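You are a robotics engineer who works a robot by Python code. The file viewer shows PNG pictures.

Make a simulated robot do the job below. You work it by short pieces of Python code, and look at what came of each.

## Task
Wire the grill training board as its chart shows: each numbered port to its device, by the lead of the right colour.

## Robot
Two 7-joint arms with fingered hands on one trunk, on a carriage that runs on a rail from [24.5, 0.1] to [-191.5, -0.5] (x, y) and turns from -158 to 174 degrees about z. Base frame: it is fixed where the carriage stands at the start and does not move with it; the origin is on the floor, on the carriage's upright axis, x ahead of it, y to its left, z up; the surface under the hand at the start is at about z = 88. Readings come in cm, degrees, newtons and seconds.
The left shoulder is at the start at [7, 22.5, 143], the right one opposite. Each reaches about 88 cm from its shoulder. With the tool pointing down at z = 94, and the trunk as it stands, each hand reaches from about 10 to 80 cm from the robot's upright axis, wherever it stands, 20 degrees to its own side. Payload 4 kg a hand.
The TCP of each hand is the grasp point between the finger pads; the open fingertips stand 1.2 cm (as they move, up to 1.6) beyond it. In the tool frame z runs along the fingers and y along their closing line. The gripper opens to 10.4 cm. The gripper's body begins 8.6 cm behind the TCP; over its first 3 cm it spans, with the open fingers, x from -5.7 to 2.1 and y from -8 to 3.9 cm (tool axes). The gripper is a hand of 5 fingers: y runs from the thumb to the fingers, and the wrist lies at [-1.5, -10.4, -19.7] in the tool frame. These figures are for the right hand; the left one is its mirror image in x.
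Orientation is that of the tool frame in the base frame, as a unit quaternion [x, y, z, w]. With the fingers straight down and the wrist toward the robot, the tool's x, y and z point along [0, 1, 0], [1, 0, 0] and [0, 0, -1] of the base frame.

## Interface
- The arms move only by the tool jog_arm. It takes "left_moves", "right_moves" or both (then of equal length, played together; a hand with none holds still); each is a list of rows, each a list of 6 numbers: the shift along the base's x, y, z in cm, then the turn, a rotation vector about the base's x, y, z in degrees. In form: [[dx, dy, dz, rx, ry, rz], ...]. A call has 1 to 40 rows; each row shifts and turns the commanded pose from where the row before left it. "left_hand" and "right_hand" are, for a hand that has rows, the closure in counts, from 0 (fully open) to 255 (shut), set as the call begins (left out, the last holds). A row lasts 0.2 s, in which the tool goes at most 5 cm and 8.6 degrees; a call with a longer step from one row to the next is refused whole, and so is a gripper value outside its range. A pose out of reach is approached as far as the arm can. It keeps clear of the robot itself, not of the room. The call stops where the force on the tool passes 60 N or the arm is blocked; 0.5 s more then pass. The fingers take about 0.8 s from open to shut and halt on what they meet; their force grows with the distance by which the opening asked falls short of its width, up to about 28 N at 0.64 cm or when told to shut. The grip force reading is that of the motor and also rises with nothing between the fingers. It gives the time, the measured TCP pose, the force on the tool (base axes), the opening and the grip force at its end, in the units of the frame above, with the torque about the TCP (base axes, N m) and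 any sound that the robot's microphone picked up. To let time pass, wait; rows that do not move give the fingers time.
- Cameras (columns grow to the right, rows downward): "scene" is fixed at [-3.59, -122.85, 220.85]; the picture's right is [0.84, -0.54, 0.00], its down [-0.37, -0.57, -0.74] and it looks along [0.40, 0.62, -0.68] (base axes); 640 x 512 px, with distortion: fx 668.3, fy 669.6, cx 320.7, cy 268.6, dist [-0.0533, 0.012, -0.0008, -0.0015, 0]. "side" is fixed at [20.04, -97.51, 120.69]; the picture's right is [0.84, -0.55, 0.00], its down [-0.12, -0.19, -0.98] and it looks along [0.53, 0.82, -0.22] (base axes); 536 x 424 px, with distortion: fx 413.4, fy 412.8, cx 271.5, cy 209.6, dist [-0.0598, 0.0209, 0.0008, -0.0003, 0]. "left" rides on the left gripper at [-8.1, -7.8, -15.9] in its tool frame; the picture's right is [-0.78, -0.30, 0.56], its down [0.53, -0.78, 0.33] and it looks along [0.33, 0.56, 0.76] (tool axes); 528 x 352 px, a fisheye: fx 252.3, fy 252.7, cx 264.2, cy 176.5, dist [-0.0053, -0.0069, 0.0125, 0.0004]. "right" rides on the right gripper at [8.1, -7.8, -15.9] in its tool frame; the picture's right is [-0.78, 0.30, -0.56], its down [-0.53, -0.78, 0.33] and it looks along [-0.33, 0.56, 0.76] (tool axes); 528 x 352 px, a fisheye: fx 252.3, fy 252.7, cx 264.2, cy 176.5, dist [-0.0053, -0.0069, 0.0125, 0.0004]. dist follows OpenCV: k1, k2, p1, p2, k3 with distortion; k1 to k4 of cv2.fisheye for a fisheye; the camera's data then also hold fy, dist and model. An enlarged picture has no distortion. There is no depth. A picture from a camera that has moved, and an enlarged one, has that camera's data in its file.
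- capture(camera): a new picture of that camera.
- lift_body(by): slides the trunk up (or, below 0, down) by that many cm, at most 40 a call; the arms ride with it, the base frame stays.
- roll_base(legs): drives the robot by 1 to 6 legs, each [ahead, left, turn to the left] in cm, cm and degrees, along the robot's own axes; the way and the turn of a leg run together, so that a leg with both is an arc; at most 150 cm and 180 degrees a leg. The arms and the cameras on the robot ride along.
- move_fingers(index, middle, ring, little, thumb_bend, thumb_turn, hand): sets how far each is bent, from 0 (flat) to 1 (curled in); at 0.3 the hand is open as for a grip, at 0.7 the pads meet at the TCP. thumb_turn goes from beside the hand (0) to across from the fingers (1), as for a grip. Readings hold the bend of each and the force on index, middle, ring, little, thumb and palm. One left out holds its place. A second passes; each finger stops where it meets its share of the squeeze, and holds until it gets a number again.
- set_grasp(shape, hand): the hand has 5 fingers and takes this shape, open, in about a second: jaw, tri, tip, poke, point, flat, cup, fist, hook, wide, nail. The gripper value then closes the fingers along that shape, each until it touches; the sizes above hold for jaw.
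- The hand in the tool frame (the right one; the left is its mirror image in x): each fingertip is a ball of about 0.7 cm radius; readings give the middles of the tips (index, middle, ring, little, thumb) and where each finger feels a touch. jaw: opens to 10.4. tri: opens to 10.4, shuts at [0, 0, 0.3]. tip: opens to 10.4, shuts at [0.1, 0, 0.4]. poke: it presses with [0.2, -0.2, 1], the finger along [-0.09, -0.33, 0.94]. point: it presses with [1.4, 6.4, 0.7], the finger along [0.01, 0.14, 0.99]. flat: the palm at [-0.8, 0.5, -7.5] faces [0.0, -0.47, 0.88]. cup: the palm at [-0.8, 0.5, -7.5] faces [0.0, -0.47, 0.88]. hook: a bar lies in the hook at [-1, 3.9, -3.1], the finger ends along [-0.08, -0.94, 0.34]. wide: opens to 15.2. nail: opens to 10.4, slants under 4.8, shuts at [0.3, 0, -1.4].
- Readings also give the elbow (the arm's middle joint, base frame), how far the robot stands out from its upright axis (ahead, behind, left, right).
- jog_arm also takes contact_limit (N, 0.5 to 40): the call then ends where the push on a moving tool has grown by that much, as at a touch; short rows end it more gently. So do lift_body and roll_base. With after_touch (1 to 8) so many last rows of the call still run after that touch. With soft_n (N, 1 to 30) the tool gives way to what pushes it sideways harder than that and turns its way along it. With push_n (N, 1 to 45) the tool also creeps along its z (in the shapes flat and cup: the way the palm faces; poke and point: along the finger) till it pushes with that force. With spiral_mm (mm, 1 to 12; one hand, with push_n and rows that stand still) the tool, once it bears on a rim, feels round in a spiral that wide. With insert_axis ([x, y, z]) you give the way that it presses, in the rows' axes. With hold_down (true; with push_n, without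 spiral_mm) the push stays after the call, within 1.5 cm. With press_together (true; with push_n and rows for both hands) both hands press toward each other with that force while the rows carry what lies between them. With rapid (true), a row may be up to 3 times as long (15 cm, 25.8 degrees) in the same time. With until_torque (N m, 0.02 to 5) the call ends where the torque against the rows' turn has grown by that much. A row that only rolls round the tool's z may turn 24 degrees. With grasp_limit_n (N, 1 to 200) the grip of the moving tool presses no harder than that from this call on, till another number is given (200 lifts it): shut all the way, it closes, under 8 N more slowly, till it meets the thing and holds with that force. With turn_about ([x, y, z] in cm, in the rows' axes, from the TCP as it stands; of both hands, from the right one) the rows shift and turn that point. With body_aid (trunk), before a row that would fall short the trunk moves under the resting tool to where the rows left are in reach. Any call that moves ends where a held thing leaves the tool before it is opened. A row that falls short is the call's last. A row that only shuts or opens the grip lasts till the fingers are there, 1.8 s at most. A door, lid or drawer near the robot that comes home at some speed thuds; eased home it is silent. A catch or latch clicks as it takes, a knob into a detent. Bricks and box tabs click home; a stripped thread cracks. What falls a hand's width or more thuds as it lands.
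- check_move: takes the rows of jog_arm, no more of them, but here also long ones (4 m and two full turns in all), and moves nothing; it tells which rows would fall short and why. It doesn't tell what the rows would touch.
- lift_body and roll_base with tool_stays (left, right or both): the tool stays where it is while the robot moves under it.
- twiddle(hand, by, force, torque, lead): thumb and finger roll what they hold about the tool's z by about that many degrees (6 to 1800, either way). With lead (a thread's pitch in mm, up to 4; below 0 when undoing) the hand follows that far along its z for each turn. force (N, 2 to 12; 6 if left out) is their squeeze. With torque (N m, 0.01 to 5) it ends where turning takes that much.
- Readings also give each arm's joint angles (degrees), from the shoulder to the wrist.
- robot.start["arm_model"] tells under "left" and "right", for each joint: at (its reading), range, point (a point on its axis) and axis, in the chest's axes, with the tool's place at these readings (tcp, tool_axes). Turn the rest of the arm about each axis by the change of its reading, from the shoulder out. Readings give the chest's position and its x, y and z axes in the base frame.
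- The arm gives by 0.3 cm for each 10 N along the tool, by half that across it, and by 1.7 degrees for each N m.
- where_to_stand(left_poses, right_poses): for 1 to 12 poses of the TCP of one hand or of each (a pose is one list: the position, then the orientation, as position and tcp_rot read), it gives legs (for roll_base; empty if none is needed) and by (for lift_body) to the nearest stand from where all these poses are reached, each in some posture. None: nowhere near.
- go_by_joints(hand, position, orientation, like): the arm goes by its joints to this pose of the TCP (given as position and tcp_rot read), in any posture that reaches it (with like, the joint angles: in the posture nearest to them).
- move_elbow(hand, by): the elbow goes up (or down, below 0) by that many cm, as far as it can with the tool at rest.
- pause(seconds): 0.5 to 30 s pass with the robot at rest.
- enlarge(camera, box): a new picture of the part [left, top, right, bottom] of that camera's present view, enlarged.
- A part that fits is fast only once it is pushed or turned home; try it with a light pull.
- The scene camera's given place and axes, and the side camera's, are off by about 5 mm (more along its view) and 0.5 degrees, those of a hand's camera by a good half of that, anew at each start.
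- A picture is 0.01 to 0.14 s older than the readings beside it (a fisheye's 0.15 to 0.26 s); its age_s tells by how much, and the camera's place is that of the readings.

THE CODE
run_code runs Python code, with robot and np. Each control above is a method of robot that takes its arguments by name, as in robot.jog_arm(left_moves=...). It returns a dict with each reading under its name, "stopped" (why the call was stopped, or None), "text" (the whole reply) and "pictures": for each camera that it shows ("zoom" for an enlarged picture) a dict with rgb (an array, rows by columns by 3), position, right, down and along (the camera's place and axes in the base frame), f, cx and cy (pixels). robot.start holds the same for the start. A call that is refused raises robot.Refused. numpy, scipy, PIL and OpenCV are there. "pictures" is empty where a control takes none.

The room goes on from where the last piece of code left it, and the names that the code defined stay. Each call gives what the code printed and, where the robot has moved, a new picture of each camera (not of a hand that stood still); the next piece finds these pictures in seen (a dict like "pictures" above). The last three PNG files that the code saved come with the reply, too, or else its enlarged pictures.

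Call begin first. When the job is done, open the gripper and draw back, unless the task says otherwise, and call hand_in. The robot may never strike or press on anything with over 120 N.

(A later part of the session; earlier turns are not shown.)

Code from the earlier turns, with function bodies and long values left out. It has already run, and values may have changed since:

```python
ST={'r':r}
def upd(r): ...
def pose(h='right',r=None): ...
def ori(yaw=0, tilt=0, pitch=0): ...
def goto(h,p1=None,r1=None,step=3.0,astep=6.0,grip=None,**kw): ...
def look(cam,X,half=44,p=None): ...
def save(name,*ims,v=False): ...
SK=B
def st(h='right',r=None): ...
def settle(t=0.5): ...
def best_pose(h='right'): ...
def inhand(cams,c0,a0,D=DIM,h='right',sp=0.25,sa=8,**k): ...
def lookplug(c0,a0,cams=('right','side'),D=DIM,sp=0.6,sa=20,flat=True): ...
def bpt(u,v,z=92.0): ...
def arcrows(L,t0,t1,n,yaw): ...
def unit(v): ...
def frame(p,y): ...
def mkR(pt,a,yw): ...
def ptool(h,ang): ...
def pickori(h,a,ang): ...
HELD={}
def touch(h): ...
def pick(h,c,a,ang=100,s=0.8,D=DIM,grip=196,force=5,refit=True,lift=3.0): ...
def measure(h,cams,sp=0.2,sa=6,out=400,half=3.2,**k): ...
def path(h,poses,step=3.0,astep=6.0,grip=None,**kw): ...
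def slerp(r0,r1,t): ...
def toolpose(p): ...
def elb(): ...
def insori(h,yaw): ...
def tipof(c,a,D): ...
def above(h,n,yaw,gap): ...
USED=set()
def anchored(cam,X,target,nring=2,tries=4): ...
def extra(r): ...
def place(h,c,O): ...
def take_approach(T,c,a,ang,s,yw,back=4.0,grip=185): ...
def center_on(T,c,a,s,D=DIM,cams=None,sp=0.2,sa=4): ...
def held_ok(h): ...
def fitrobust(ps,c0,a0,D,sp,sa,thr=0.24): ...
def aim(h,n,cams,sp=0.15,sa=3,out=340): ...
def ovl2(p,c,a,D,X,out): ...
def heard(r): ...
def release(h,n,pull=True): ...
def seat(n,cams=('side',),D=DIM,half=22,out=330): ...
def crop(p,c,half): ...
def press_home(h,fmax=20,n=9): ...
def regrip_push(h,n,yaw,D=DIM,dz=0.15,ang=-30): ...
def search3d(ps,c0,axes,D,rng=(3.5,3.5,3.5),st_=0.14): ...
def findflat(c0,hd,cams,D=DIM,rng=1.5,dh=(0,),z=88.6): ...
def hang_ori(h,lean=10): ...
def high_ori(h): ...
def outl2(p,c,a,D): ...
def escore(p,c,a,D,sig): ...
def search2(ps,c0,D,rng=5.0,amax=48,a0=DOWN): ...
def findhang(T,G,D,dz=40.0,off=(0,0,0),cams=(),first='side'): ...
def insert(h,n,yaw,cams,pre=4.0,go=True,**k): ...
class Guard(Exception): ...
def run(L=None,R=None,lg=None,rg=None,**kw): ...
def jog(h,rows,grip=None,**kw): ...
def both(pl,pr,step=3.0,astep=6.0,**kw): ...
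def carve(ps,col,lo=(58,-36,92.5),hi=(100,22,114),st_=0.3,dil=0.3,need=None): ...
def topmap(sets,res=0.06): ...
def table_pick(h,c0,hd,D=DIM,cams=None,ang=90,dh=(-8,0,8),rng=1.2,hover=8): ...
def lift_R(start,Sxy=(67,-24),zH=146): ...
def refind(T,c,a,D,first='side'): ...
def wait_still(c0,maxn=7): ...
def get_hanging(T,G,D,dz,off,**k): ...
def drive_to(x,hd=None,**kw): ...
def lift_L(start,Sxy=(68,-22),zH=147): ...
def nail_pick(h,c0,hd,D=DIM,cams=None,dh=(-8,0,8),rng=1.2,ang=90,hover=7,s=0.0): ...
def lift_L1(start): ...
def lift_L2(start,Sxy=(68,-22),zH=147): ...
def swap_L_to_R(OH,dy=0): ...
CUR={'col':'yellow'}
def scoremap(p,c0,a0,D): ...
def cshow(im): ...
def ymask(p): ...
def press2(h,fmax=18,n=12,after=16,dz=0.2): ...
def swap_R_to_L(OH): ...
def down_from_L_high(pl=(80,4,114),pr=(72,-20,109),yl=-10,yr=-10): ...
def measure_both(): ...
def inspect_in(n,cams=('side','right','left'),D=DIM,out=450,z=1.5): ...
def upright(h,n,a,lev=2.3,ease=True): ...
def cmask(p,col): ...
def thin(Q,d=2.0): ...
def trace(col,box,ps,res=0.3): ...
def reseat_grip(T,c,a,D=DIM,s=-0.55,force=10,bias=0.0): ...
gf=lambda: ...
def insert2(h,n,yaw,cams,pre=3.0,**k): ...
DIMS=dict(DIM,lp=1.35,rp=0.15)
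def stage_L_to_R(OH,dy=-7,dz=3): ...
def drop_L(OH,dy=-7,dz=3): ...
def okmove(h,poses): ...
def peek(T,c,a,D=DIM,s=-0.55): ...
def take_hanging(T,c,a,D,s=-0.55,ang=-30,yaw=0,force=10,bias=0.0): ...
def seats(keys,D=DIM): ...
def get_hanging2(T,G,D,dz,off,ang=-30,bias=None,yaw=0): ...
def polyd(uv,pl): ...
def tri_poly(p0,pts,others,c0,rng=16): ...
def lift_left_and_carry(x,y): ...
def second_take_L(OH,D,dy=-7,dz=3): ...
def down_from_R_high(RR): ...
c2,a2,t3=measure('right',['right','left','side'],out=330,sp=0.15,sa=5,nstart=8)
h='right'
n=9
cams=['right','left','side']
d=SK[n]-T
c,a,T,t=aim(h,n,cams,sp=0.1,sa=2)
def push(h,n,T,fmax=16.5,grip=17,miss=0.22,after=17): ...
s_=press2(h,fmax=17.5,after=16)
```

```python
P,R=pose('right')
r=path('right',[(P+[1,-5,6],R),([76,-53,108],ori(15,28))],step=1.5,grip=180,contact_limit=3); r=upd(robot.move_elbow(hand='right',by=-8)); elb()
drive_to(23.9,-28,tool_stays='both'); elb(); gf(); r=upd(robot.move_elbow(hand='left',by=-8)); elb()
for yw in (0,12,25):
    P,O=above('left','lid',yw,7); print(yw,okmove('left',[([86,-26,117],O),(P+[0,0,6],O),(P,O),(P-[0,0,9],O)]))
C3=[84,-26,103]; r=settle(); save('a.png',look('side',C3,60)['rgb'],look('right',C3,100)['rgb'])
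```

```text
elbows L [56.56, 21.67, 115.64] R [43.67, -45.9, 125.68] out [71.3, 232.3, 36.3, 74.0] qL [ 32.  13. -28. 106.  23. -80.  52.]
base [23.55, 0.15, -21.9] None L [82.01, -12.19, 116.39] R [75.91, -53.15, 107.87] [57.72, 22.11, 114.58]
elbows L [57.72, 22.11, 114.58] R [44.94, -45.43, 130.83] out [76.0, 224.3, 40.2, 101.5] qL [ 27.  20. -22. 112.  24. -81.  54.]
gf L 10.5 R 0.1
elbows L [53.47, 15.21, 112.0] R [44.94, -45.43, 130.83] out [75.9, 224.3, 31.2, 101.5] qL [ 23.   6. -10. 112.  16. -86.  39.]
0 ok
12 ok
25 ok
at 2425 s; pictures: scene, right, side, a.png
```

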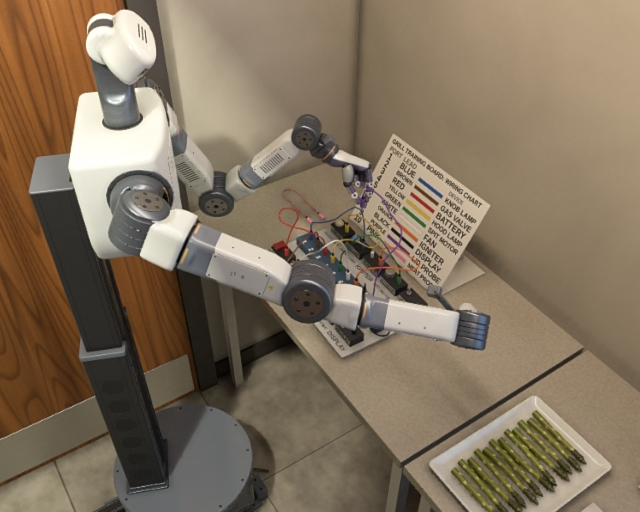

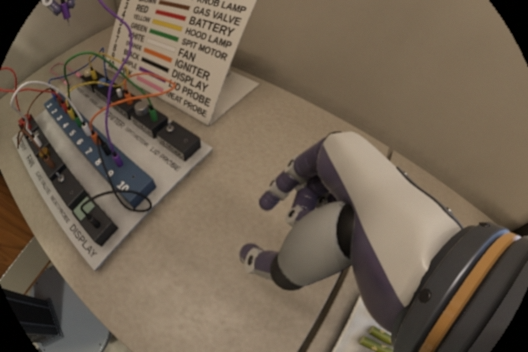

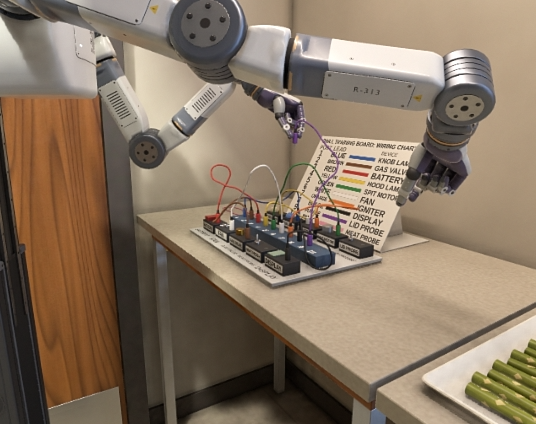

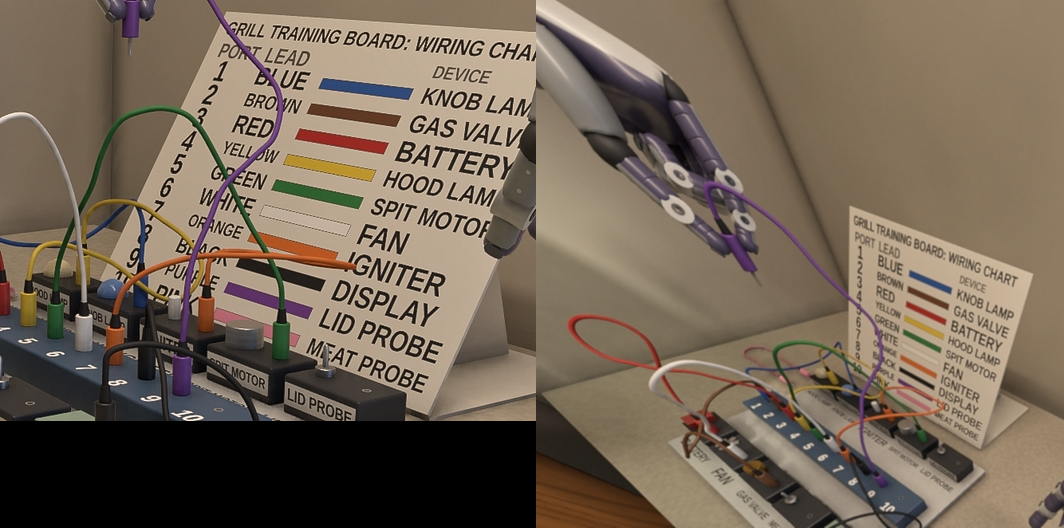

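```python
yw=12; P,O=above('left','lid',yw,5)
W=[([85,-25,117],O),(P+[0,-2.5,10],O),(P+[0,-2,2],O),(P,O)]; o=okmove('left',W); print(o)
if o!='ok': W=[([85,-25,117],O),(P+[0,0,9],O),(P,O)]
r=path('left',W,step=1.3,contact_limit=2.5); r=settle(); st('left'); elb()
c1,a1,t1=measure('left',['left','right','side'],out=330,sp=0.15,sa=5)
save('a.png',*t1); save('b.png',look('side',C3,60)['rgb'],look('right',[84,-28,98],90)['rgb'])
```

```text
ok
left p [87.82, -31.89, 100.45] F [0.03, 0.16, -0.4] w 0.81 gf 9.8 ff [8.6, 0.0, 0.0, 0.0, 8.8, 0.0] tips [-0.09  1.05  0.38] [ 0.05 -1.05  0.34] q [ 55.   1. -75.  52.  10. -55. 113.]
elbows L [64.52, 5.91, 123.83] R [44.93, -45.42, 130.61] out [76.0, 224.3, 28.6, 101.5] qL [ 55.   1. -75.  52.  10. -55. 113.]
plug [ 87.799 -31.932  99.435] [ 0.001  0.037 -0.999] score 0.38 [0.38, 0.33, 0.42] in tool [ 0.384 -0.192  0.86 ] [ 0.528 -0.01   0.849] angle 31.9
at 2442 s; pictures: scene, left, side, a.png, b.png
```

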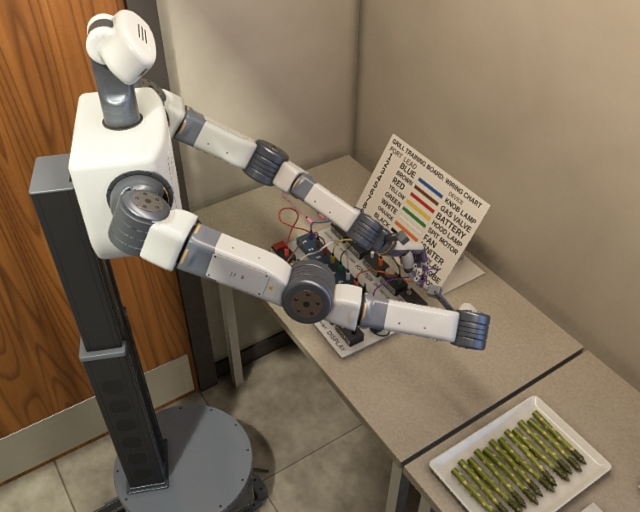

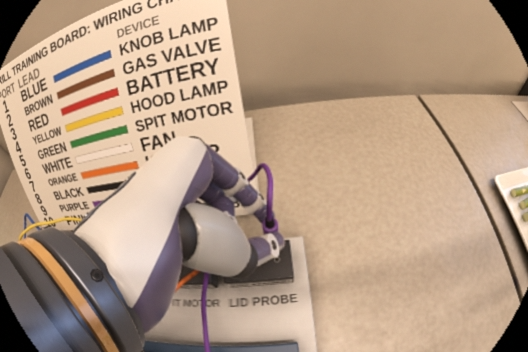

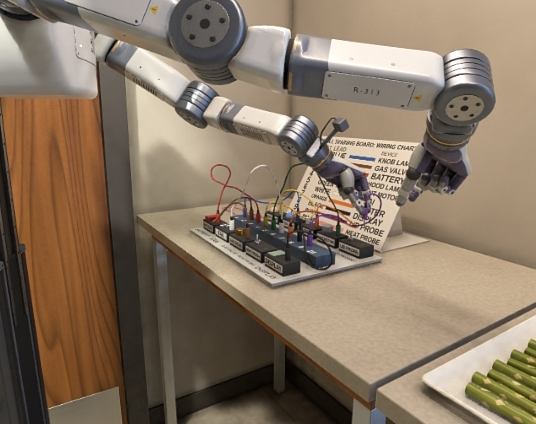

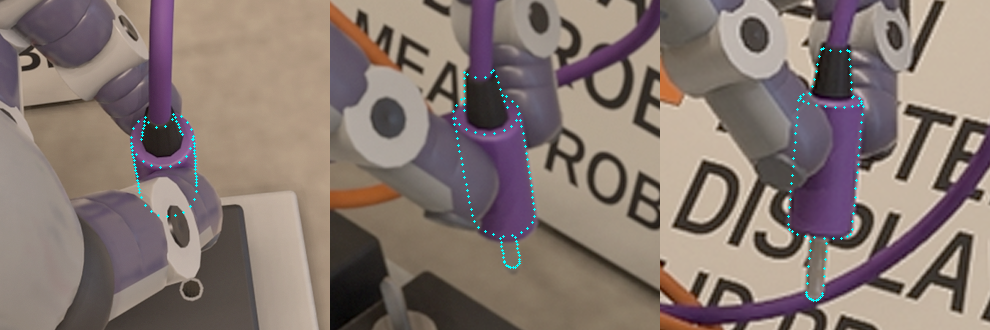

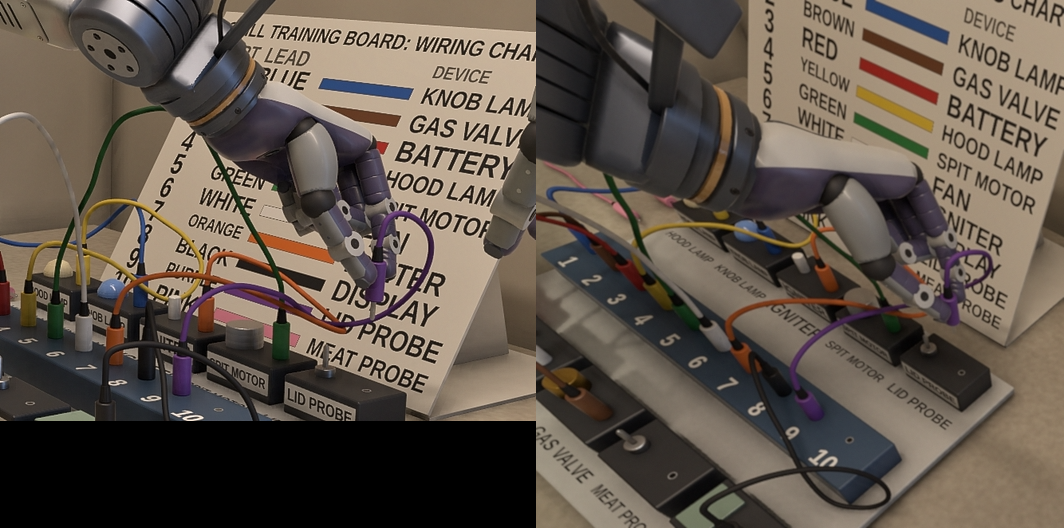

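```python
def insert_thin(h,n,yaw,cams):
    T=insert(h,n,yaw,cams,pre=3.0,go=False); d=SK[n]-T
    if np.linalg.norm(d[:2])>0.5: return 'aim off'
    r=jog(h,[[d[0],d[1],d[2]+0.4,0,0,0]]+[[0]*6]*2); r=settle()
    c,a,T,t=aim(h,n,cams,sp=0.1,sa=2); save('b.png',*t)
    if np.linalg.norm((T-SK[n])[:2])>0.25: return 'aim off 2'
    s_=push(h,n,T,fmax=7.5,grip=15,after=14); r=settle(); st(h)
    for i in range(3):
        if s_: break
        c3,a3=inspect_in(n,cams,DIMS,z=1.9); tip=tipof(c3,a3,DIMS)-SK[n]; print('tip',tip)
        if not held_ok(h) or tip[2]>-0.4 or np.hypot(a3[0],a3[1])>0.2: return 'look'
        if np.hypot(a3[0],a3[1])>0.06: upright(h,n,a3,lev=2.0); continue
        s_=press2(h,fmax=17.5,after=16); r=settle()
    return s_
s_=insert_thin('left','lid',yw,['left','right','side']); print(s_)
if s_ is True: c3,a3=inspect_in('lid',('side','right','left'),DIMS,z=1.3)
```

```text
tip-socket [0.128 0.021 1.164] axis [ 0.007  0.013 -1.   ] scores [0.31, 0.38, 0.43] anch [0, 1, 1]
tip-socket [-0.019 -0.073  0.456] axis [ 0.005 -0.004 -1.   ] scores [0.29, 0.31, 0.44] anch [0, 1, 1]
-0.10:0.0 0.24:0.6 0.39:2.1 0.68:3.9 0.72:3.1 0.76:5.3 0.89:6.2 1.09:9.2
left p [87.69, -31.83, 94.47] F [0.7, 1.32, 9.06] w 0.88 gf 14.8 ff [16.0, 0.1, 0.1, 0.0, 15.2, 0.0] tips [-0.04  0.93  0.31] [-0.23 -1.07  0.3 ] q [ 54.  -4. -83.  39.   8. -44. 123.]
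plug rel [-0.086 -0.261  1.844] [-0.034  0.028 -0.999] 0.37
tip [-0.178 -0.186 -0.813]
0.07:10.8(-0.1,0.5)[-0.04,-0.11] -0.01:12.7(-0.8,1.8)[-0.04,-0.11] 0.47:11.3(-0.2,1.2)[-0.04,-0.11]*snap 0.50:11.4(-0.2,1.5)[-0.09,-0.20] 0.51:14.9(-0.2,1.1)[-0.09,-0.20] 0.55:18.7(0.5,1.2)[-0.09,-0.20]
True
plug rel [ 0.025 -0.023  1.281] [-0.004 -0.004 -1.   ] 0.33
at 2459 s; pictures: scene, left, side, b.png, a.png
```

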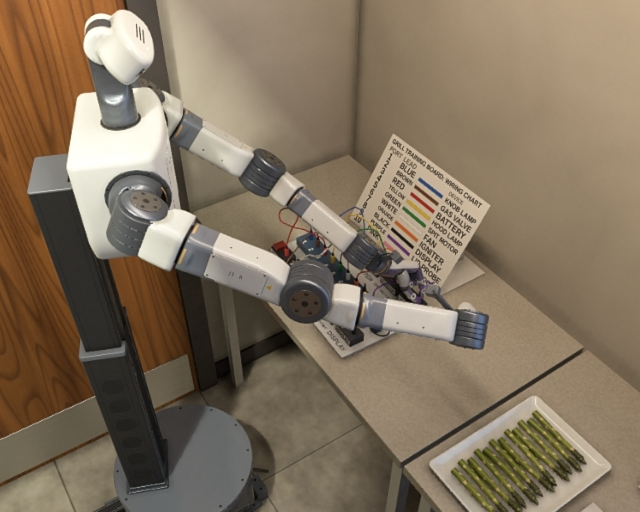

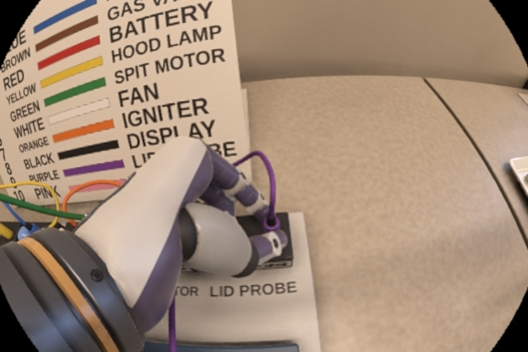

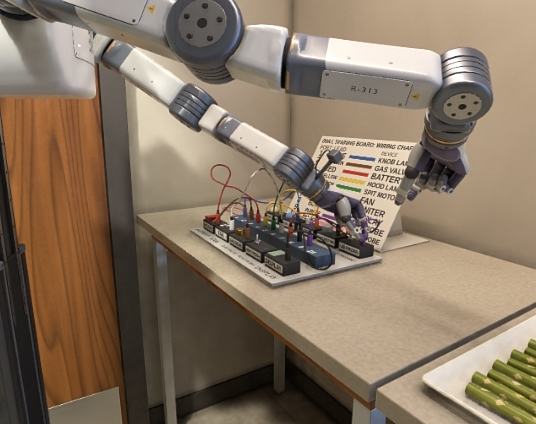

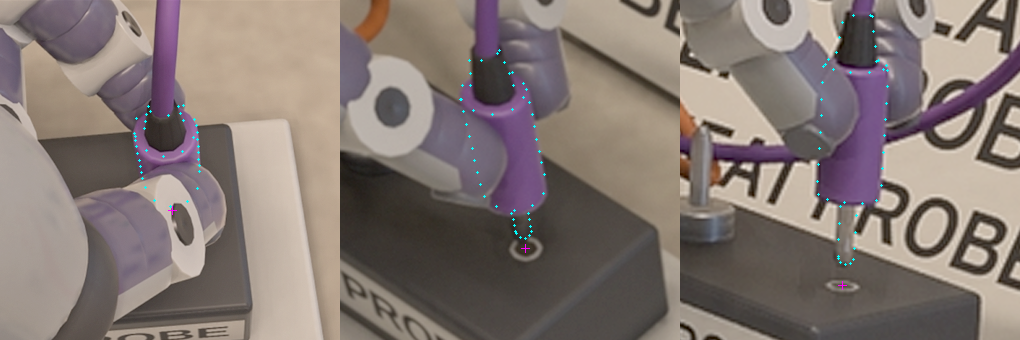

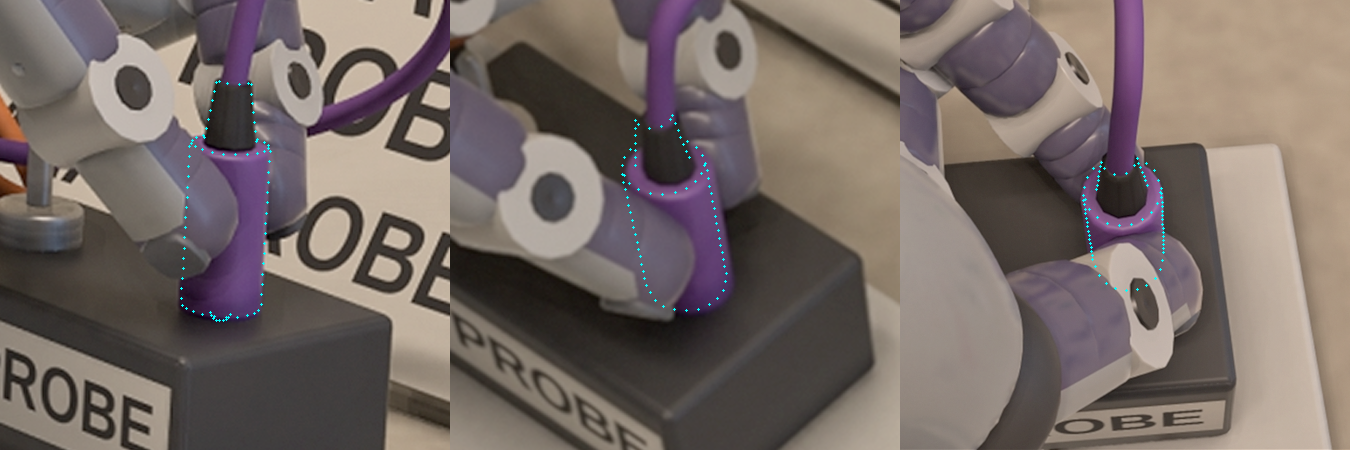

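```python
def release2(h,n,back=1.6,up=12):
    for i in range(8):
        F=ST['r'].get(h+'_mean force',ST['r'][h+'_contact_force'])[2]
        if F<2.5: break
        r=jog(h,[[0,0,float(np.clip((F+1)*0.05,0.12,0.5)),0,0,0]]+[[0]*6]*2)
    r=jog(h,[[0]*6]*3,grip=207); P,R=pose(h); u=R.apply([0,0,1.]); u[2]=0; u=unit(u)
    r=path(h,[(P-back*u+[0,0,2.5],R),(P-(back+1)*u+[0,0,up],R)],step=1.0,contact_limit=2.5); USED.add(n); HELD.pop(h,None); st(h)
release2('left','lid',up=20)
r=goto('left',[80,-6,120],ori(0,-30),grip=180); r=settle(); elb()
save('b.png',seats([1,2,3,4,5,6,7,8]),seats(['knob','gas','battery','hood','spit','fan','igniter','display']),seats([9,'lid'],DIMS),v=True)
save('a.png',look('side',C3,60)['rgb'],look('right',[82,-26,96],90)['rgb'])
```

```text
left p [87.14, -29.11, 114.1] F [-0.1, 0.0, 0.7] w 2.16 gf 0.0 ff [0.0, 0.1, 0.1, 0.0, 0.1, 0.1] tips [-0.02  1.79  0.37] [-0.03 -1.72  0.28] q [ 66.  13. -77.  78.  22. -71. 114.]
elbows L [59.49, 29.32, 118.06] R [44.91, -45.53, 130.84] out [75.9, 224.3, 48.0, 101.5] qL [ 28.  33. -24. 125.  27. -88.  73.]
seat 1 off [ 0.03  -0.001  0.004] axis [-0.011 -0.025 -1.   ] 0.47
seat 2 off [0.003 0.013 0.079] axis [-0.006 -0.035 -0.999] 0.63
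seat 3 off [-0.038 -0.014 -0.055] axis [-0.009 -0.065 -0.998] 0.63
seat 4 off [ 0.02  -0.01  -0.022] axis [-0.021 -0.014 -1.   ] 0.6
seat 5 off [-0.01  -0.053 -0.056] axis [-0.044 -0.055 -0.998] 0.57
seat 6 off [ 0.02   0.013 -0.034] axis [-0.01  -0.018 -1.   ] 0.53
seat 7 off [ 0.039 -0.033 -0.036] axis [-0.052 -0.033 -0.998] 0.47
seat 8 off [-0.025 -0.036 -0.053] axis [-0.007 -0.014 -1.   ] 0.51
seat knob off [-0.002  0.006 -0.04 ] axis [-0.035 -0.033 -0.999] 0.46
seat gas off [-0.003  0.038  0.039] axis [-0.004 -0.032 -0.999] 0.5
seat battery off [ 0.038  0.022 -0.03 ] axis [-0.028 -0.031 -0.999] 0.52
seat hood off [ 0.025 -0.009 -0.018] axis [-0.029 -0.028 -0.999] 0.44
seat spit off [-0.026  0.044  0.039] axis [ 0.    -0.035 -0.999] 0.5
seat fan off [ 0.005 -0.018 -0.039] axis [-0.024 -0.058 -0.998] 0.65
seat igniter off [-0.003 -0.005 -0.024] axis [-0.01  -0.027 -1.   ] 0.47
seat display off [-0.025 -0.019 -0.047] axis [-0.045 -0.077 -0.996] 0.47
seat 9 off [-0.021 -0.052 -0.062] axis [-0.053 -0.063 -0.997] 0.47
seat lid off [ 0.022  0.028 -0.048] axis [-0.019 -0.024 -1.   ] 0.56
at 2479 s; pictures: scene, left, side, b.png, a.png
```

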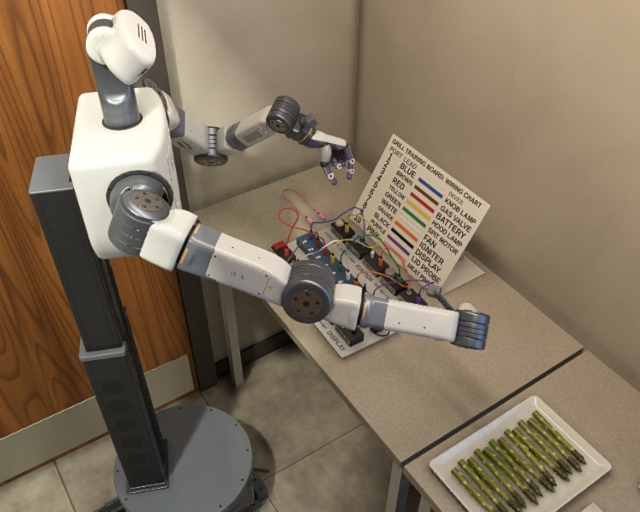

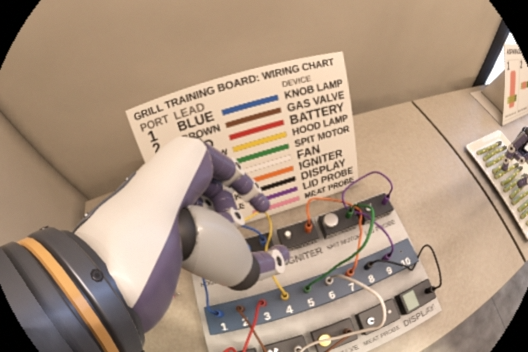

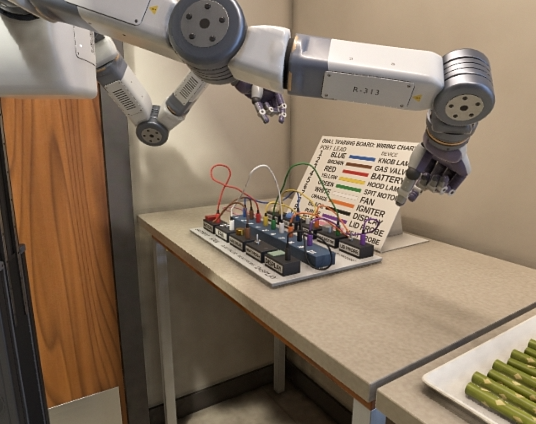

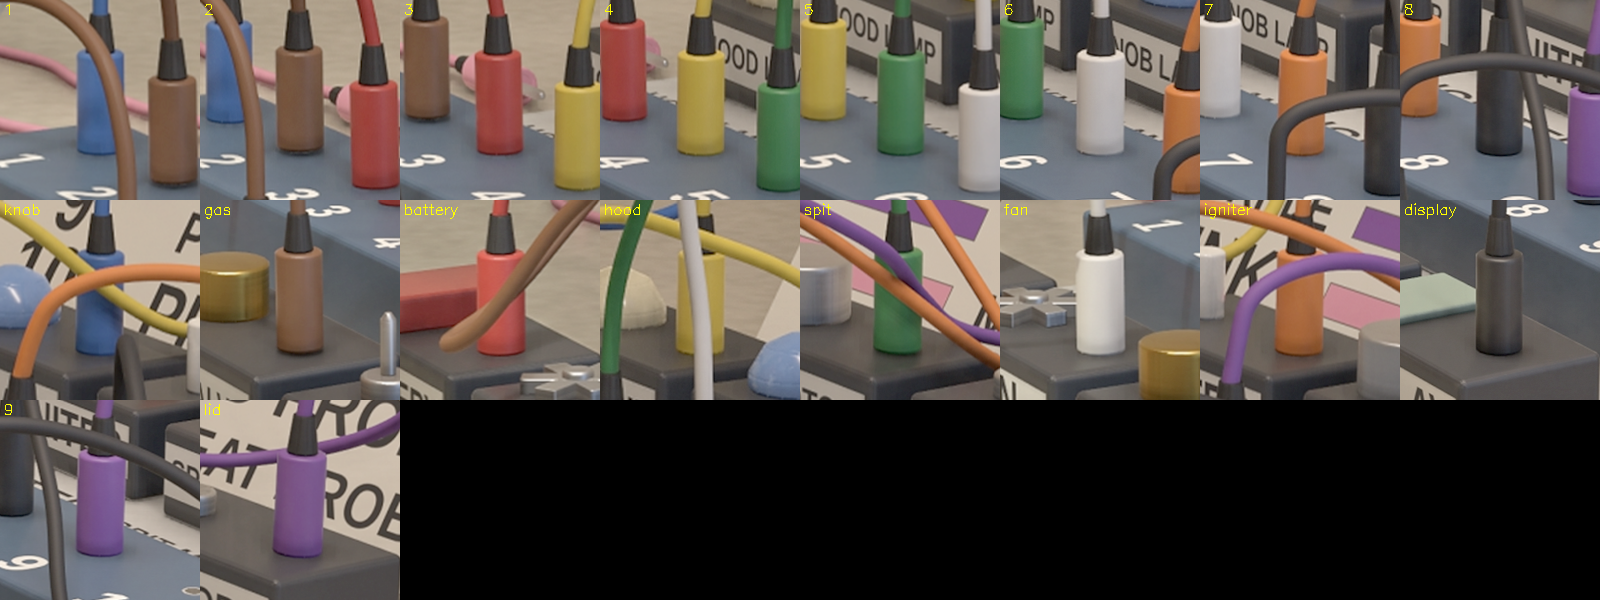

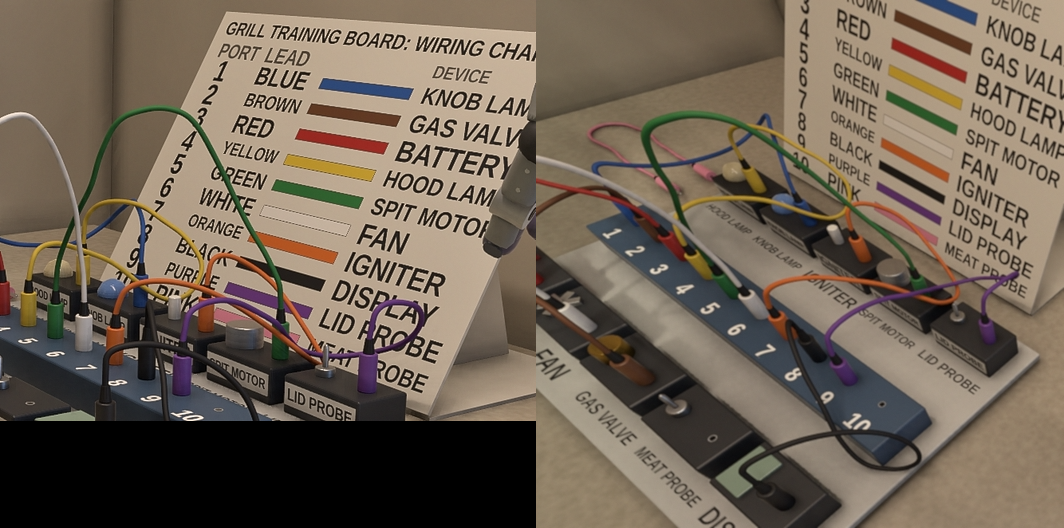

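```python
CUR['col']='pink'
r=upd(robot.move_elbow(hand='left',by=-12)); elb()
r=goto('right',[72,-52,114],ori(0,30)); r=upd(robot.move_elbow(hand='right',by=-10))
drive_to(23.9,-15); elb()
r=path('left',[([82,16,118],ori(0,-5))],step=2.5); r=upd(robot.move_elbow(hand='left',by=-4)); elb()
r=goto('left',[84,21,103],ori(0,0),step=2,grip=170,contact_limit=3); r=settle(); r=upd(robot.move_elbow(hand='left',by=-4)); elb()
ok=nail_pick('left',np.array([84.3,17.15]),-90,DIMS,gr=202,rng=1.2); print(ok); elb()
```

```text
elbows L [51.67, 14.23, 111.47] R [44.91, -45.53, 130.84] out [76.0, 224.3, 28.2, 101.5] qL [ 20.   2.  -2. 125.   9. -99.  40.]
base [23.75, 0.05, -15.4] None L [80.05, 0.54, 120.17] R [78.01, -45.81, 114.07] [49.58, 17.3, 111.5]
elbows L [49.58, 17.3, 111.5] R [43.78, -41.14, 120.51] out [70.7, 232.0, 28.2, 75.0] qL [ 20.   2.  -2. 125.   9. -99.  40.]
elbows L [51.56, 22.45, 112.38] R [43.78, -41.14, 120.51] out [70.7, 232.1, 38.2, 74.9] qL [  22.   10.   11.  122.    8. -108.   10.]
elbows L [44.14, 23.19, 109.6] R [43.78, -41.14, 120.51] out [70.7, 232.1, 42.6, 74.9] qL [  8.   8.  15. 108.   5. -81.   2.]
plug [84.207 17.083 88.6  ] heading -91.0 score 0.57
tips [-0.3   1.77 -1.37] [-0.22 -1.93 -1.51] 2.14
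refit [84.353 17.075 88.6  ] 0.51 [ 0.105 -0.093 -2.102]
STOPPED: stopped in row 7 (left hand): the force on the tool changed by as much as was asked; the commanded pose now li
left p [84.51, 17.18, 87.34] F [-0.1, -0.7, 1.2] w 2.21 gf 0.0 ff [0.7, 0.0, 0.1, 0.0, 0.0, 0.0] tips [-0.19  1.8  -1.42] [-0.22 -1.93 -1.51] q [  5.  12.   1.  84.   3. -52.  15.]
left p [84.53, 17.18, 87.33] F [-0.08, 0.01, 2.36] w 2.17 gf 0.0 ff [3.4, 0.0, 0.0, 0.0, 0.0, 0.0] tips [-0.19  1.8  -1.42] [-0.22 -1.93 -1.51] q [  5.  12.   1.  84.   3. -52.  15.]
left p [84.48, 17.18, 87.25] F [1.09, 0.36, 3.08] w 0.94 gf 5.4 ff [5.8, 0.0, 0.0, 0.0, 3.2, 0.0] tips [-0.29  1.12 -1.49] [-0.33 -1.28 -1.6 ] q [  5.  12.   1.  84.   3. -52.  15.]
[[-0.52, 0.96, -1.13], None, None, None, [-0.31, -0.63, -1.48]]
left p [84.58, 17.35, 90.29] F [-0.19, -0.05, -0.47] w 0.93 gf 4.9 ff [3.1, 0.0, 0.0, 0.0, 3.2, 0.0] tips [-0.31  0.97 -1.43] [-0.33 -1.28 -1.6 ] q [  4.  13.   1.  89.   4. -58.  15.]
[[-0.3, 0.55, -1.33], None, None, None, [-0.36, -0.77, -1.44]]
plug [84.1   17.124 91.729] [-0.014 -1.     0.005] score 0.56 [0.53] in tool [-0.22  -0.43  -1.477] [-1.     0.012 -0.003] angle -90.2
True
elbows L [42.98, 26.47, 109.6] R [43.78, -41.14, 120.51] out [70.7, 232.1, 39.1, 74.9] qL [  4.  13.   1.  89.   4. -58.  15.]
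at 2514 s; pictures: scene, right, left, side, a.png
```

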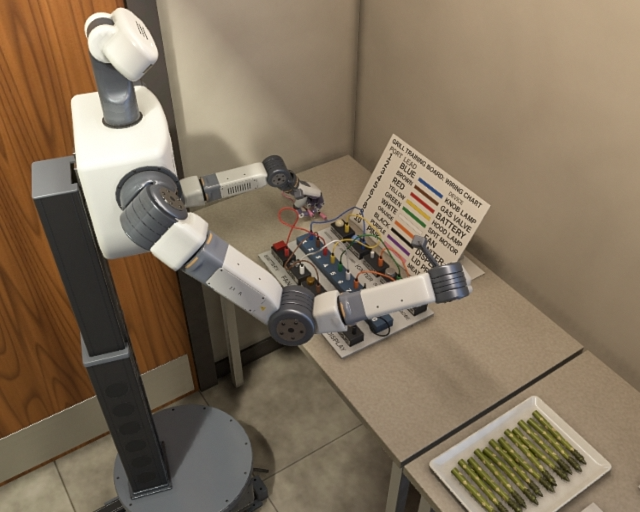

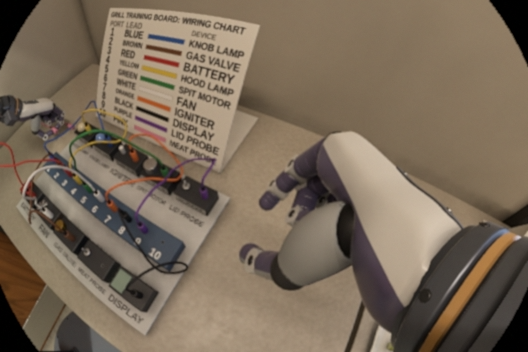

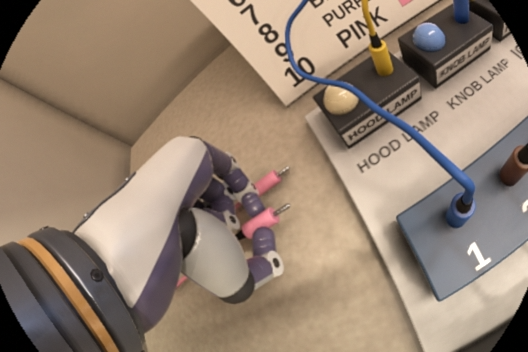

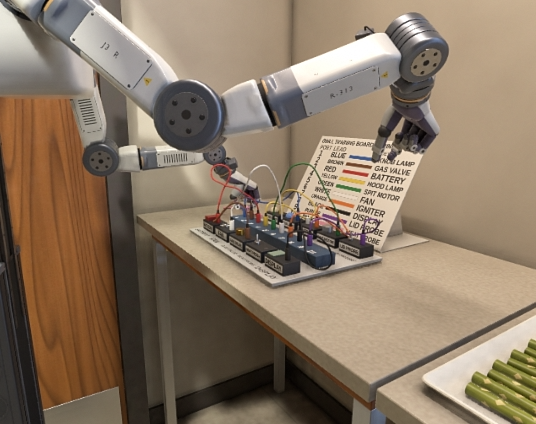

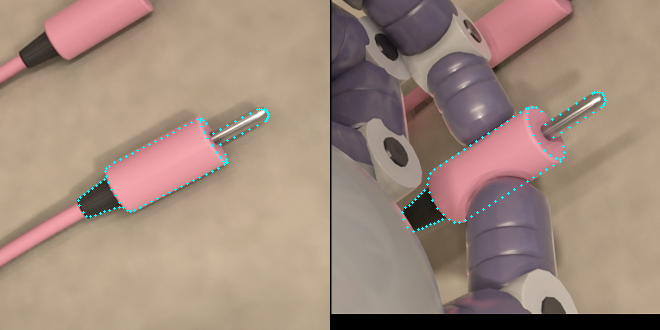

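```python
DIMS_PURPLE=dict(DIMS); DIMS=dict(DIMS,rb=0.645)
ct,at,_=HELD['left']; HELD['left']=(ct+[0.05,0.1,0.2],at,DIMS)
OH=lift_left_and_carry(84,18.5)
if OH is not None: ok=get_hanging2('right','left',DIMS,39.3,(0,2,0)); print(ok); elb(); gf()
```

```text
ok
elbows L [35.84, 25.82, 109.28] R [43.78, -41.14, 120.51] out [70.7, 232.1, 42.7, 74.9] qL [ -7.   9.  13. 126. -10. -42. 102.]
left p [86.23, 20.5, 120.87] F [0.23, 0.14, -0.4] w 0.82 gf 5.6 ff [3.8, 0.1, 0.1, 0.0, 3.7, 0.0] tips [-0.3   1.   -1.47] [-0.32 -1.34 -1.52] q [ -7.   9.  13. 126. -10. -42. 102.]
[[-0.35, 0.54, -1.34], None, None, None, [-0.32, -0.66, -1.42]]
plug [ 85.168  20.918 121.182] [ 0.154 -0.075  0.985] score 0.50 [0.46] in tool [-0.107 -0.261 -1.18 ] [-0.999  0.013 -0.034] angle -91.9
elbows L [65.44, 24.42, 125.86] R [43.97, -40.72, 120.65] out [70.7, 232.1, 41.0, 74.9] qL [  54.   20.    8.  134.    4. -109.   87.]
base [9.55, -0.19, -15.1] None L [70.18, 18.68, 154.87] R [63.9, -45.21, 112.89] [51.31, 24.05, 125.61]
elbows L [51.31, 24.05, 125.61] R [28.35, -39.43, 118.43] out [69.9, 218.6, 41.0, 70.9] qL [  54.   20.    8.  134.    4. -109.   88.]
ok
elbows L [54.55, 13.49, 134.17] R [28.25, -39.7, 118.35] out [69.8, 218.6, 31.7, 70.9] qL [ 73.   7. -48.  96.  28. -63. 115.]
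left p [65.87, -30.93, 151.05] F [0.2, -0.2, -0.3] w 0.81 gf 4.7 ff [3.6, 0.0, 0.1, 0.0, 3.7, 0.1] tips [-0.45  0.99 -1.39] [-0.26 -1.3  -1.58] q [ 73.   7. -48.  96.  28. -63. 115.]
still [0]
search [ 66.177 -28.399 112.019] [ 0.005  0.02  -1.   ] 0.49 rel [  0.297   2.531 -39.021]
hang [ 66.172 -28.393 112.014] [-0.003  0.009 -1.   ] [0.52, 0.53]
kink toward the hand -1
err tool [-0.045  0.153 -0.115] outward -0.10 score 0.54
err tool [-0.211  0.02  -0.16 ] outward -0.26 score 0.51
err tool [-0.079 -0.034 -0.034] outward -0.09 score 0.46
err tool [ 0.016 -0.014 -0.022] outward 0.00 score 0.50
other hand gf 4.9
right p [66.34, -29.05, 112.83] F [0.08, -0.14, 0.32] w 0.6 gf 10.0 ff [9.2, 0.0, 0.0, 0.0, 9.4, 0.0] tips [0.23 1.08 0.35] [ 0.05 -1.2   0.31] q [ 32.  12.  -6.  88.  46. -82.   7.]
[[0.11, 0.73, 0.37], None, None, None, [0.07, -0.53, 0.26]]
err tool [ 0.02   0.232 -0.018] outward 0.01 score 0.30
True
elbows L [54.74, 13.8, 134.37] R [27.1, -35.41, 115.56] out [68.0, 218.6, 31.7, 70.9] qL [ 73.   7. -48.  96.  28. -63. 115.]
gf L 5.1 R 9.7
at 2579 s; pictures: scene, right, left, side, b.png, a.png
```

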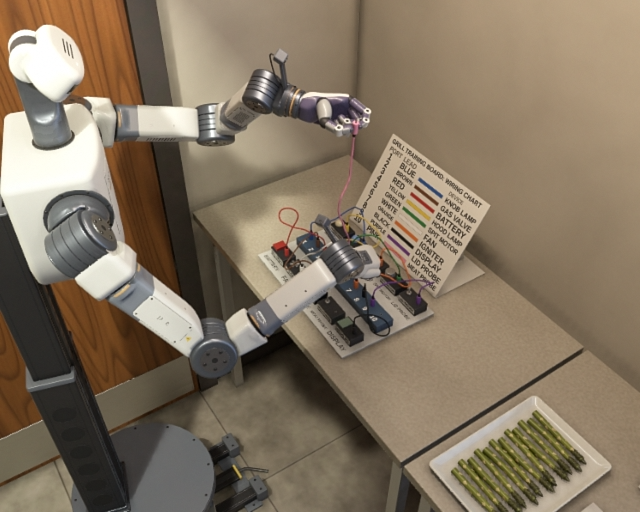

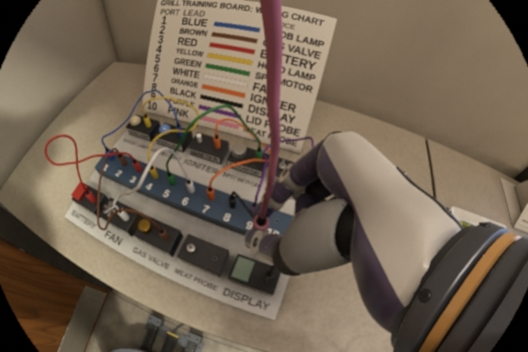

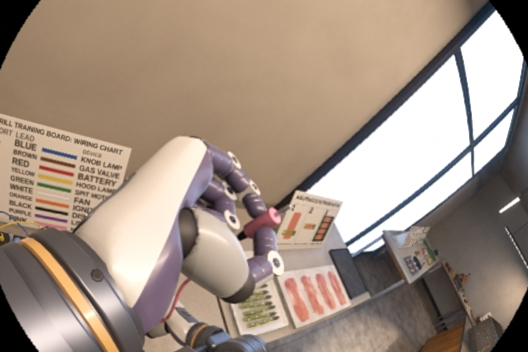

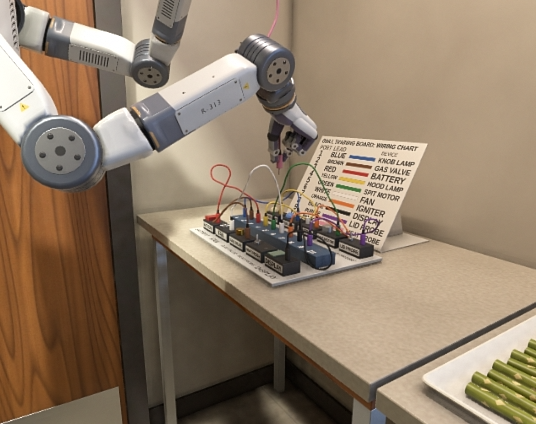

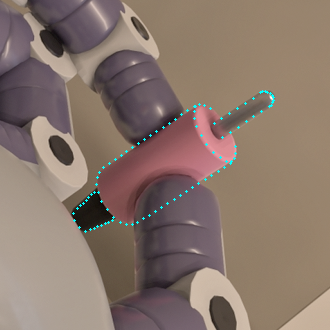

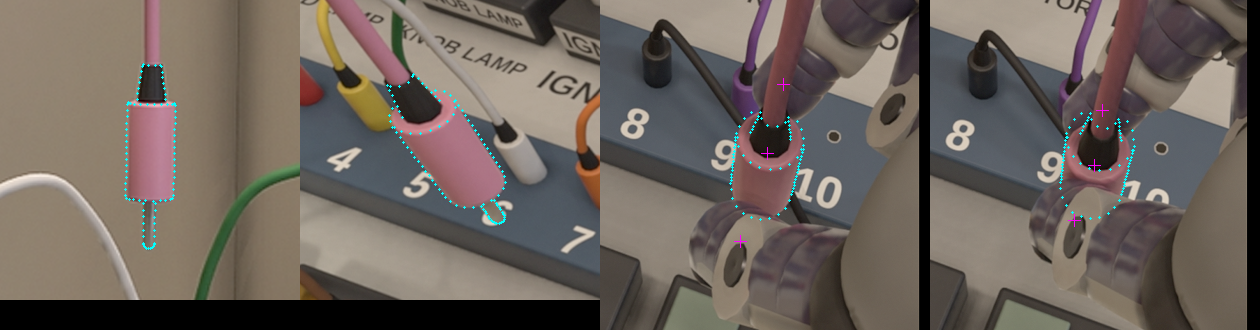

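```python
st('left'); st('right'); elb()
```

```text
left p [65.87, -30.93, 151.04] F [0.38, 0.08, -0.18] w 0.81 gf 5.1 ff [3.7, 0.0, 0.0, 0.0, 3.7, 0.0] tips [-0.45  0.99 -1.39] [-0.26 -1.3  -1.58] q [ 73.   7. -48.  96.  28. -63. 115.]
right p [66.34, -29.05, 112.83] F [-0.15, 0.29, 0.4] w 0.59 gf 9.7 ff [9.1, 0.0, 0.0, 0.0, 9.4, 0.0] tips [0.23 1.08 0.35] [ 0.05 -1.2   0.31] q [ 32.  12.  -6.  88.  46. -82.   7.]
elbows L [54.74, 13.8, 134.37] R [27.1, -35.41, 115.56] out [68.0, 218.6, 31.7, 70.9] qL [ 73.   7. -48.  96.  28. -63. 115.]
at 2579 s; pictures: none, as the robot has not moved
```

```python
ok=second_take_L(OH,DIMS); st('left'); st('right')
```

```text
gf L 5.1 R 10.0
[0.08, 0.76, 0.45] [0.12, -0.53, 0.26]
gf L 5.0 R 9.4
[0.07, 0.68, 0.4] [0.11, -0.46, 0.29]
gf L 4.6 R 9.9
[0.11, 0.8, 0.34] [0.08, -0.49, 0.25]
gf L 4.8 R 10.4
[-0.06, 0.73, 0.42] [0.11, -0.53, 0.29]
elbows L [44.78, 23.29, 117.5] R [36.37, -43.95, 133.88] out [69.4, 218.6, 38.8, 70.9] qL [ 37.  18. -51. 102.   8. -36. 113.]
right p [71.02, -32.06, 146.1] F [-0.2, -0.3, -0.4] w 0.6 gf 10.4 ff [10.1, 0.0, 0.0, 0.0, 9.8, 0.1] tips [0.07 1.14 0.47] [ 0.14 -1.11  0.29] q [ 70.  23. -17.  83.  76. -89. -86.]
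gf L 0.1 R 9.5
elbows L [43.38, 17.89, 116.09] R [36.35, -43.93, 133.48] out [69.4, 218.6, 32.8, 70.9] qL [ 36.   8. -45. 104.  10. -82.  75.]
gf L 0.1 R 9.5
right p [67.09, -34.97, 149.71] F [0.13, -0.17, -0.27] w 0.66 gf 9.7 ff [10.0, 0.0, 0.0, 0.0, 10.0, 0.1] tips [0.09 1.01 0.42] [ 0.08 -1.14  0.28] q [  80.   18.  -38.   98.   16. -108.  -23.]
still [0]
search [ 64.891 -29.68  114.674] [ 0.337  0.127 -0.933] 0.53 rel [ -2.199   5.29  -35.036]
hang [ 64.871 -29.688 114.674] [ 0.339  0.128 -0.932] [0.51, 0.56]
kink toward the hand 3
err tool [-0.055 -0.032 -0.212] outward -0.06 score 0.47
err tool [ 0.069 -0.127 -0.028] outward -0.07 score 0.52
other hand gf 9.8
left p [64.61, -29.85, 115.76] F [0.3, -0.14, -0.16] w 0.5 gf 9.6 ff [10.3, 0.0, 0.0, 0.0, 10.3, 0.1] tips [-0.17  0.89  0.47] [ 0.02 -1.18  0.33] q [ 52.  -4. -72.  84. -13. -87. 102.]
[[-0.22, 0.51, 0.37], None, None, None, [-0.1, -0.67, 0.28]]
err tool [-0.062 -0.468 -0.115] outward 0.00 score 0.43
True
elbows L [46.89, 8.68, 121.98] R [39.46, -41.16, 138.27] out [66.9, 218.6, 28.4, 70.9] qL [ 52.  -4. -72.  84. -13. -87. 102.]
gf L 9.9 R 10.3
left p [64.61, -29.85, 115.76] F [0.02, -0.1, -0.23] w 0.51 gf 9.9 ff [10.3, 0.0, 0.1, 0.0, 10.3, 0.0] tips [-0.17  0.89  0.47] [ 0.02 -1.18  0.33] q [ 52.  -4. -72.  84. -13. -87. 102.]
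right p [67.1, -35.0, 149.74] F [0.12, 0.08, -0.45] w 0.63 gf 10.3 ff [9.5, 0.0, 0.1, 0.0, 9.6, 0.0] tips [0.06 1.1  0.43] [ 0.01 -1.09  0.26] q [  80.   18.  -38.   98.   16. -109.  -23.]
at 2624 s; pictures: scene, right, left, side, a.png
```

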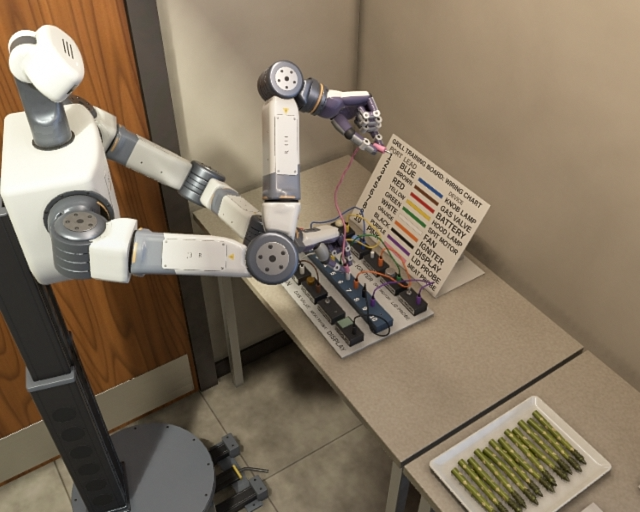

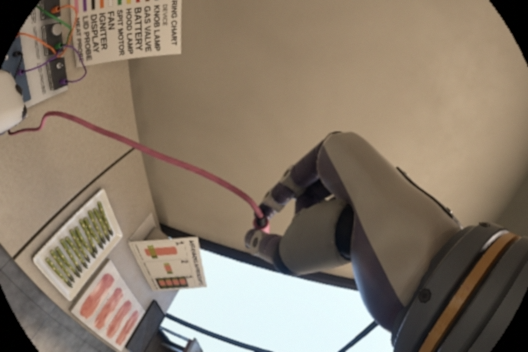

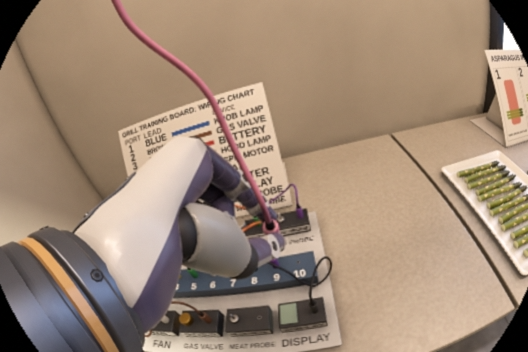

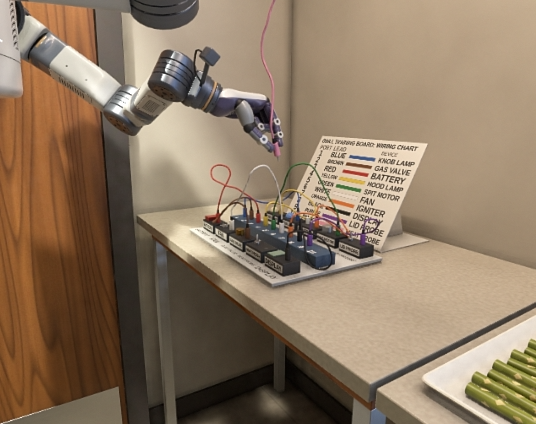

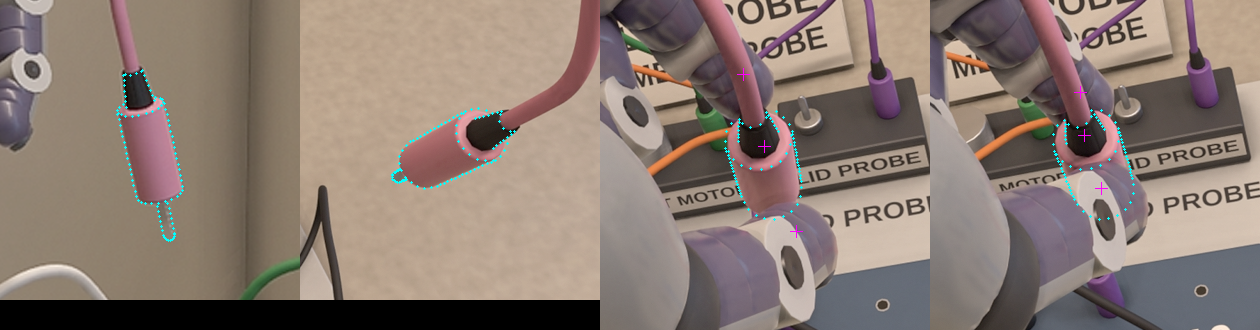

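```python
down_from_R_high(ST['RR']); elb()
```

```text
plug [ 64.594 -29.921 114.69 ] [ 0.322  0.063 -0.945] score 0.32 [0.23, 0.43] in tool [ 0.298 -0.395  0.832] [ 0.441 -0.032  0.897] angle 26.2
gf L 10.3 R 9.9
gf L 10.4 R 10.0
gf L 10.0 R 9.6
elbows L [50.0, 27.87, 124.65] R [20.8, -41.88, 115.67] out [63.8, 218.6, 45.3, 70.9] qL [ 51.  29. -55. 114.  32. -78.  79.]
elbows L [46.63, 24.13, 119.2] R [22.84, -37.36, 113.83] out [63.8, 218.6, 40.6, 70.9] qL [ 41.  21. -42. 114.  26. -85.  67.]
base [24.08, -0.08, -15.1] None L [78.1, -13.1, 119.89] R [74.99, -35.1, 113.97] [60.48, 24.46, 119.43]
plug [ 77.781 -13.356 118.82 ] [-0.004  0.004 -1.   ] score 0.41 [0.35, 0.44, 0.51] in tool [ 0.146 -0.471  0.919] [ 0.447 -0.033  0.894] angle 26.6
plug [ 74.983 -34.954 113.09 ] [-0.021 -0.071 -0.997] score 0.37 [0.14, 0.52, 0.42] in tool [-0.297 -0.001  0.841] [-0.573 -0.028  0.819] angle -35.0
left p [78.25, -13.13, 119.83] F [-0.3, 0.0, -0.23] w 0.62 gf 10.4 ff [10.0, 0.0, 0.0, 0.0, 9.9, 0.0] tips [-0.33  0.9   0.4 ] [-0.14 -1.3   0.25] q [ 41.  21. -42. 114.  26. -85.  67.]
right p [75.0, -35.12, 113.94] F [0.21, 0.16, -0.25] w 0.62 gf 9.6 ff [9.6, 0.0, 0.0, 0.0, 9.9, 0.1] tips [0.06 1.1  0.43] [ 0.02 -1.04  0.33] q [ 25.  18.   3.  98.  48. -86.   8.]
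elbows L [60.48, 24.46, 119.43] R [36.57, -37.39, 114.09] out [63.8, 232.2, 40.7, 75.3] qL [ 41.  21. -42. 114.  26. -85.  67.]
at 2640 s; pictures: scene, right, left, side, b.png, a.png
```

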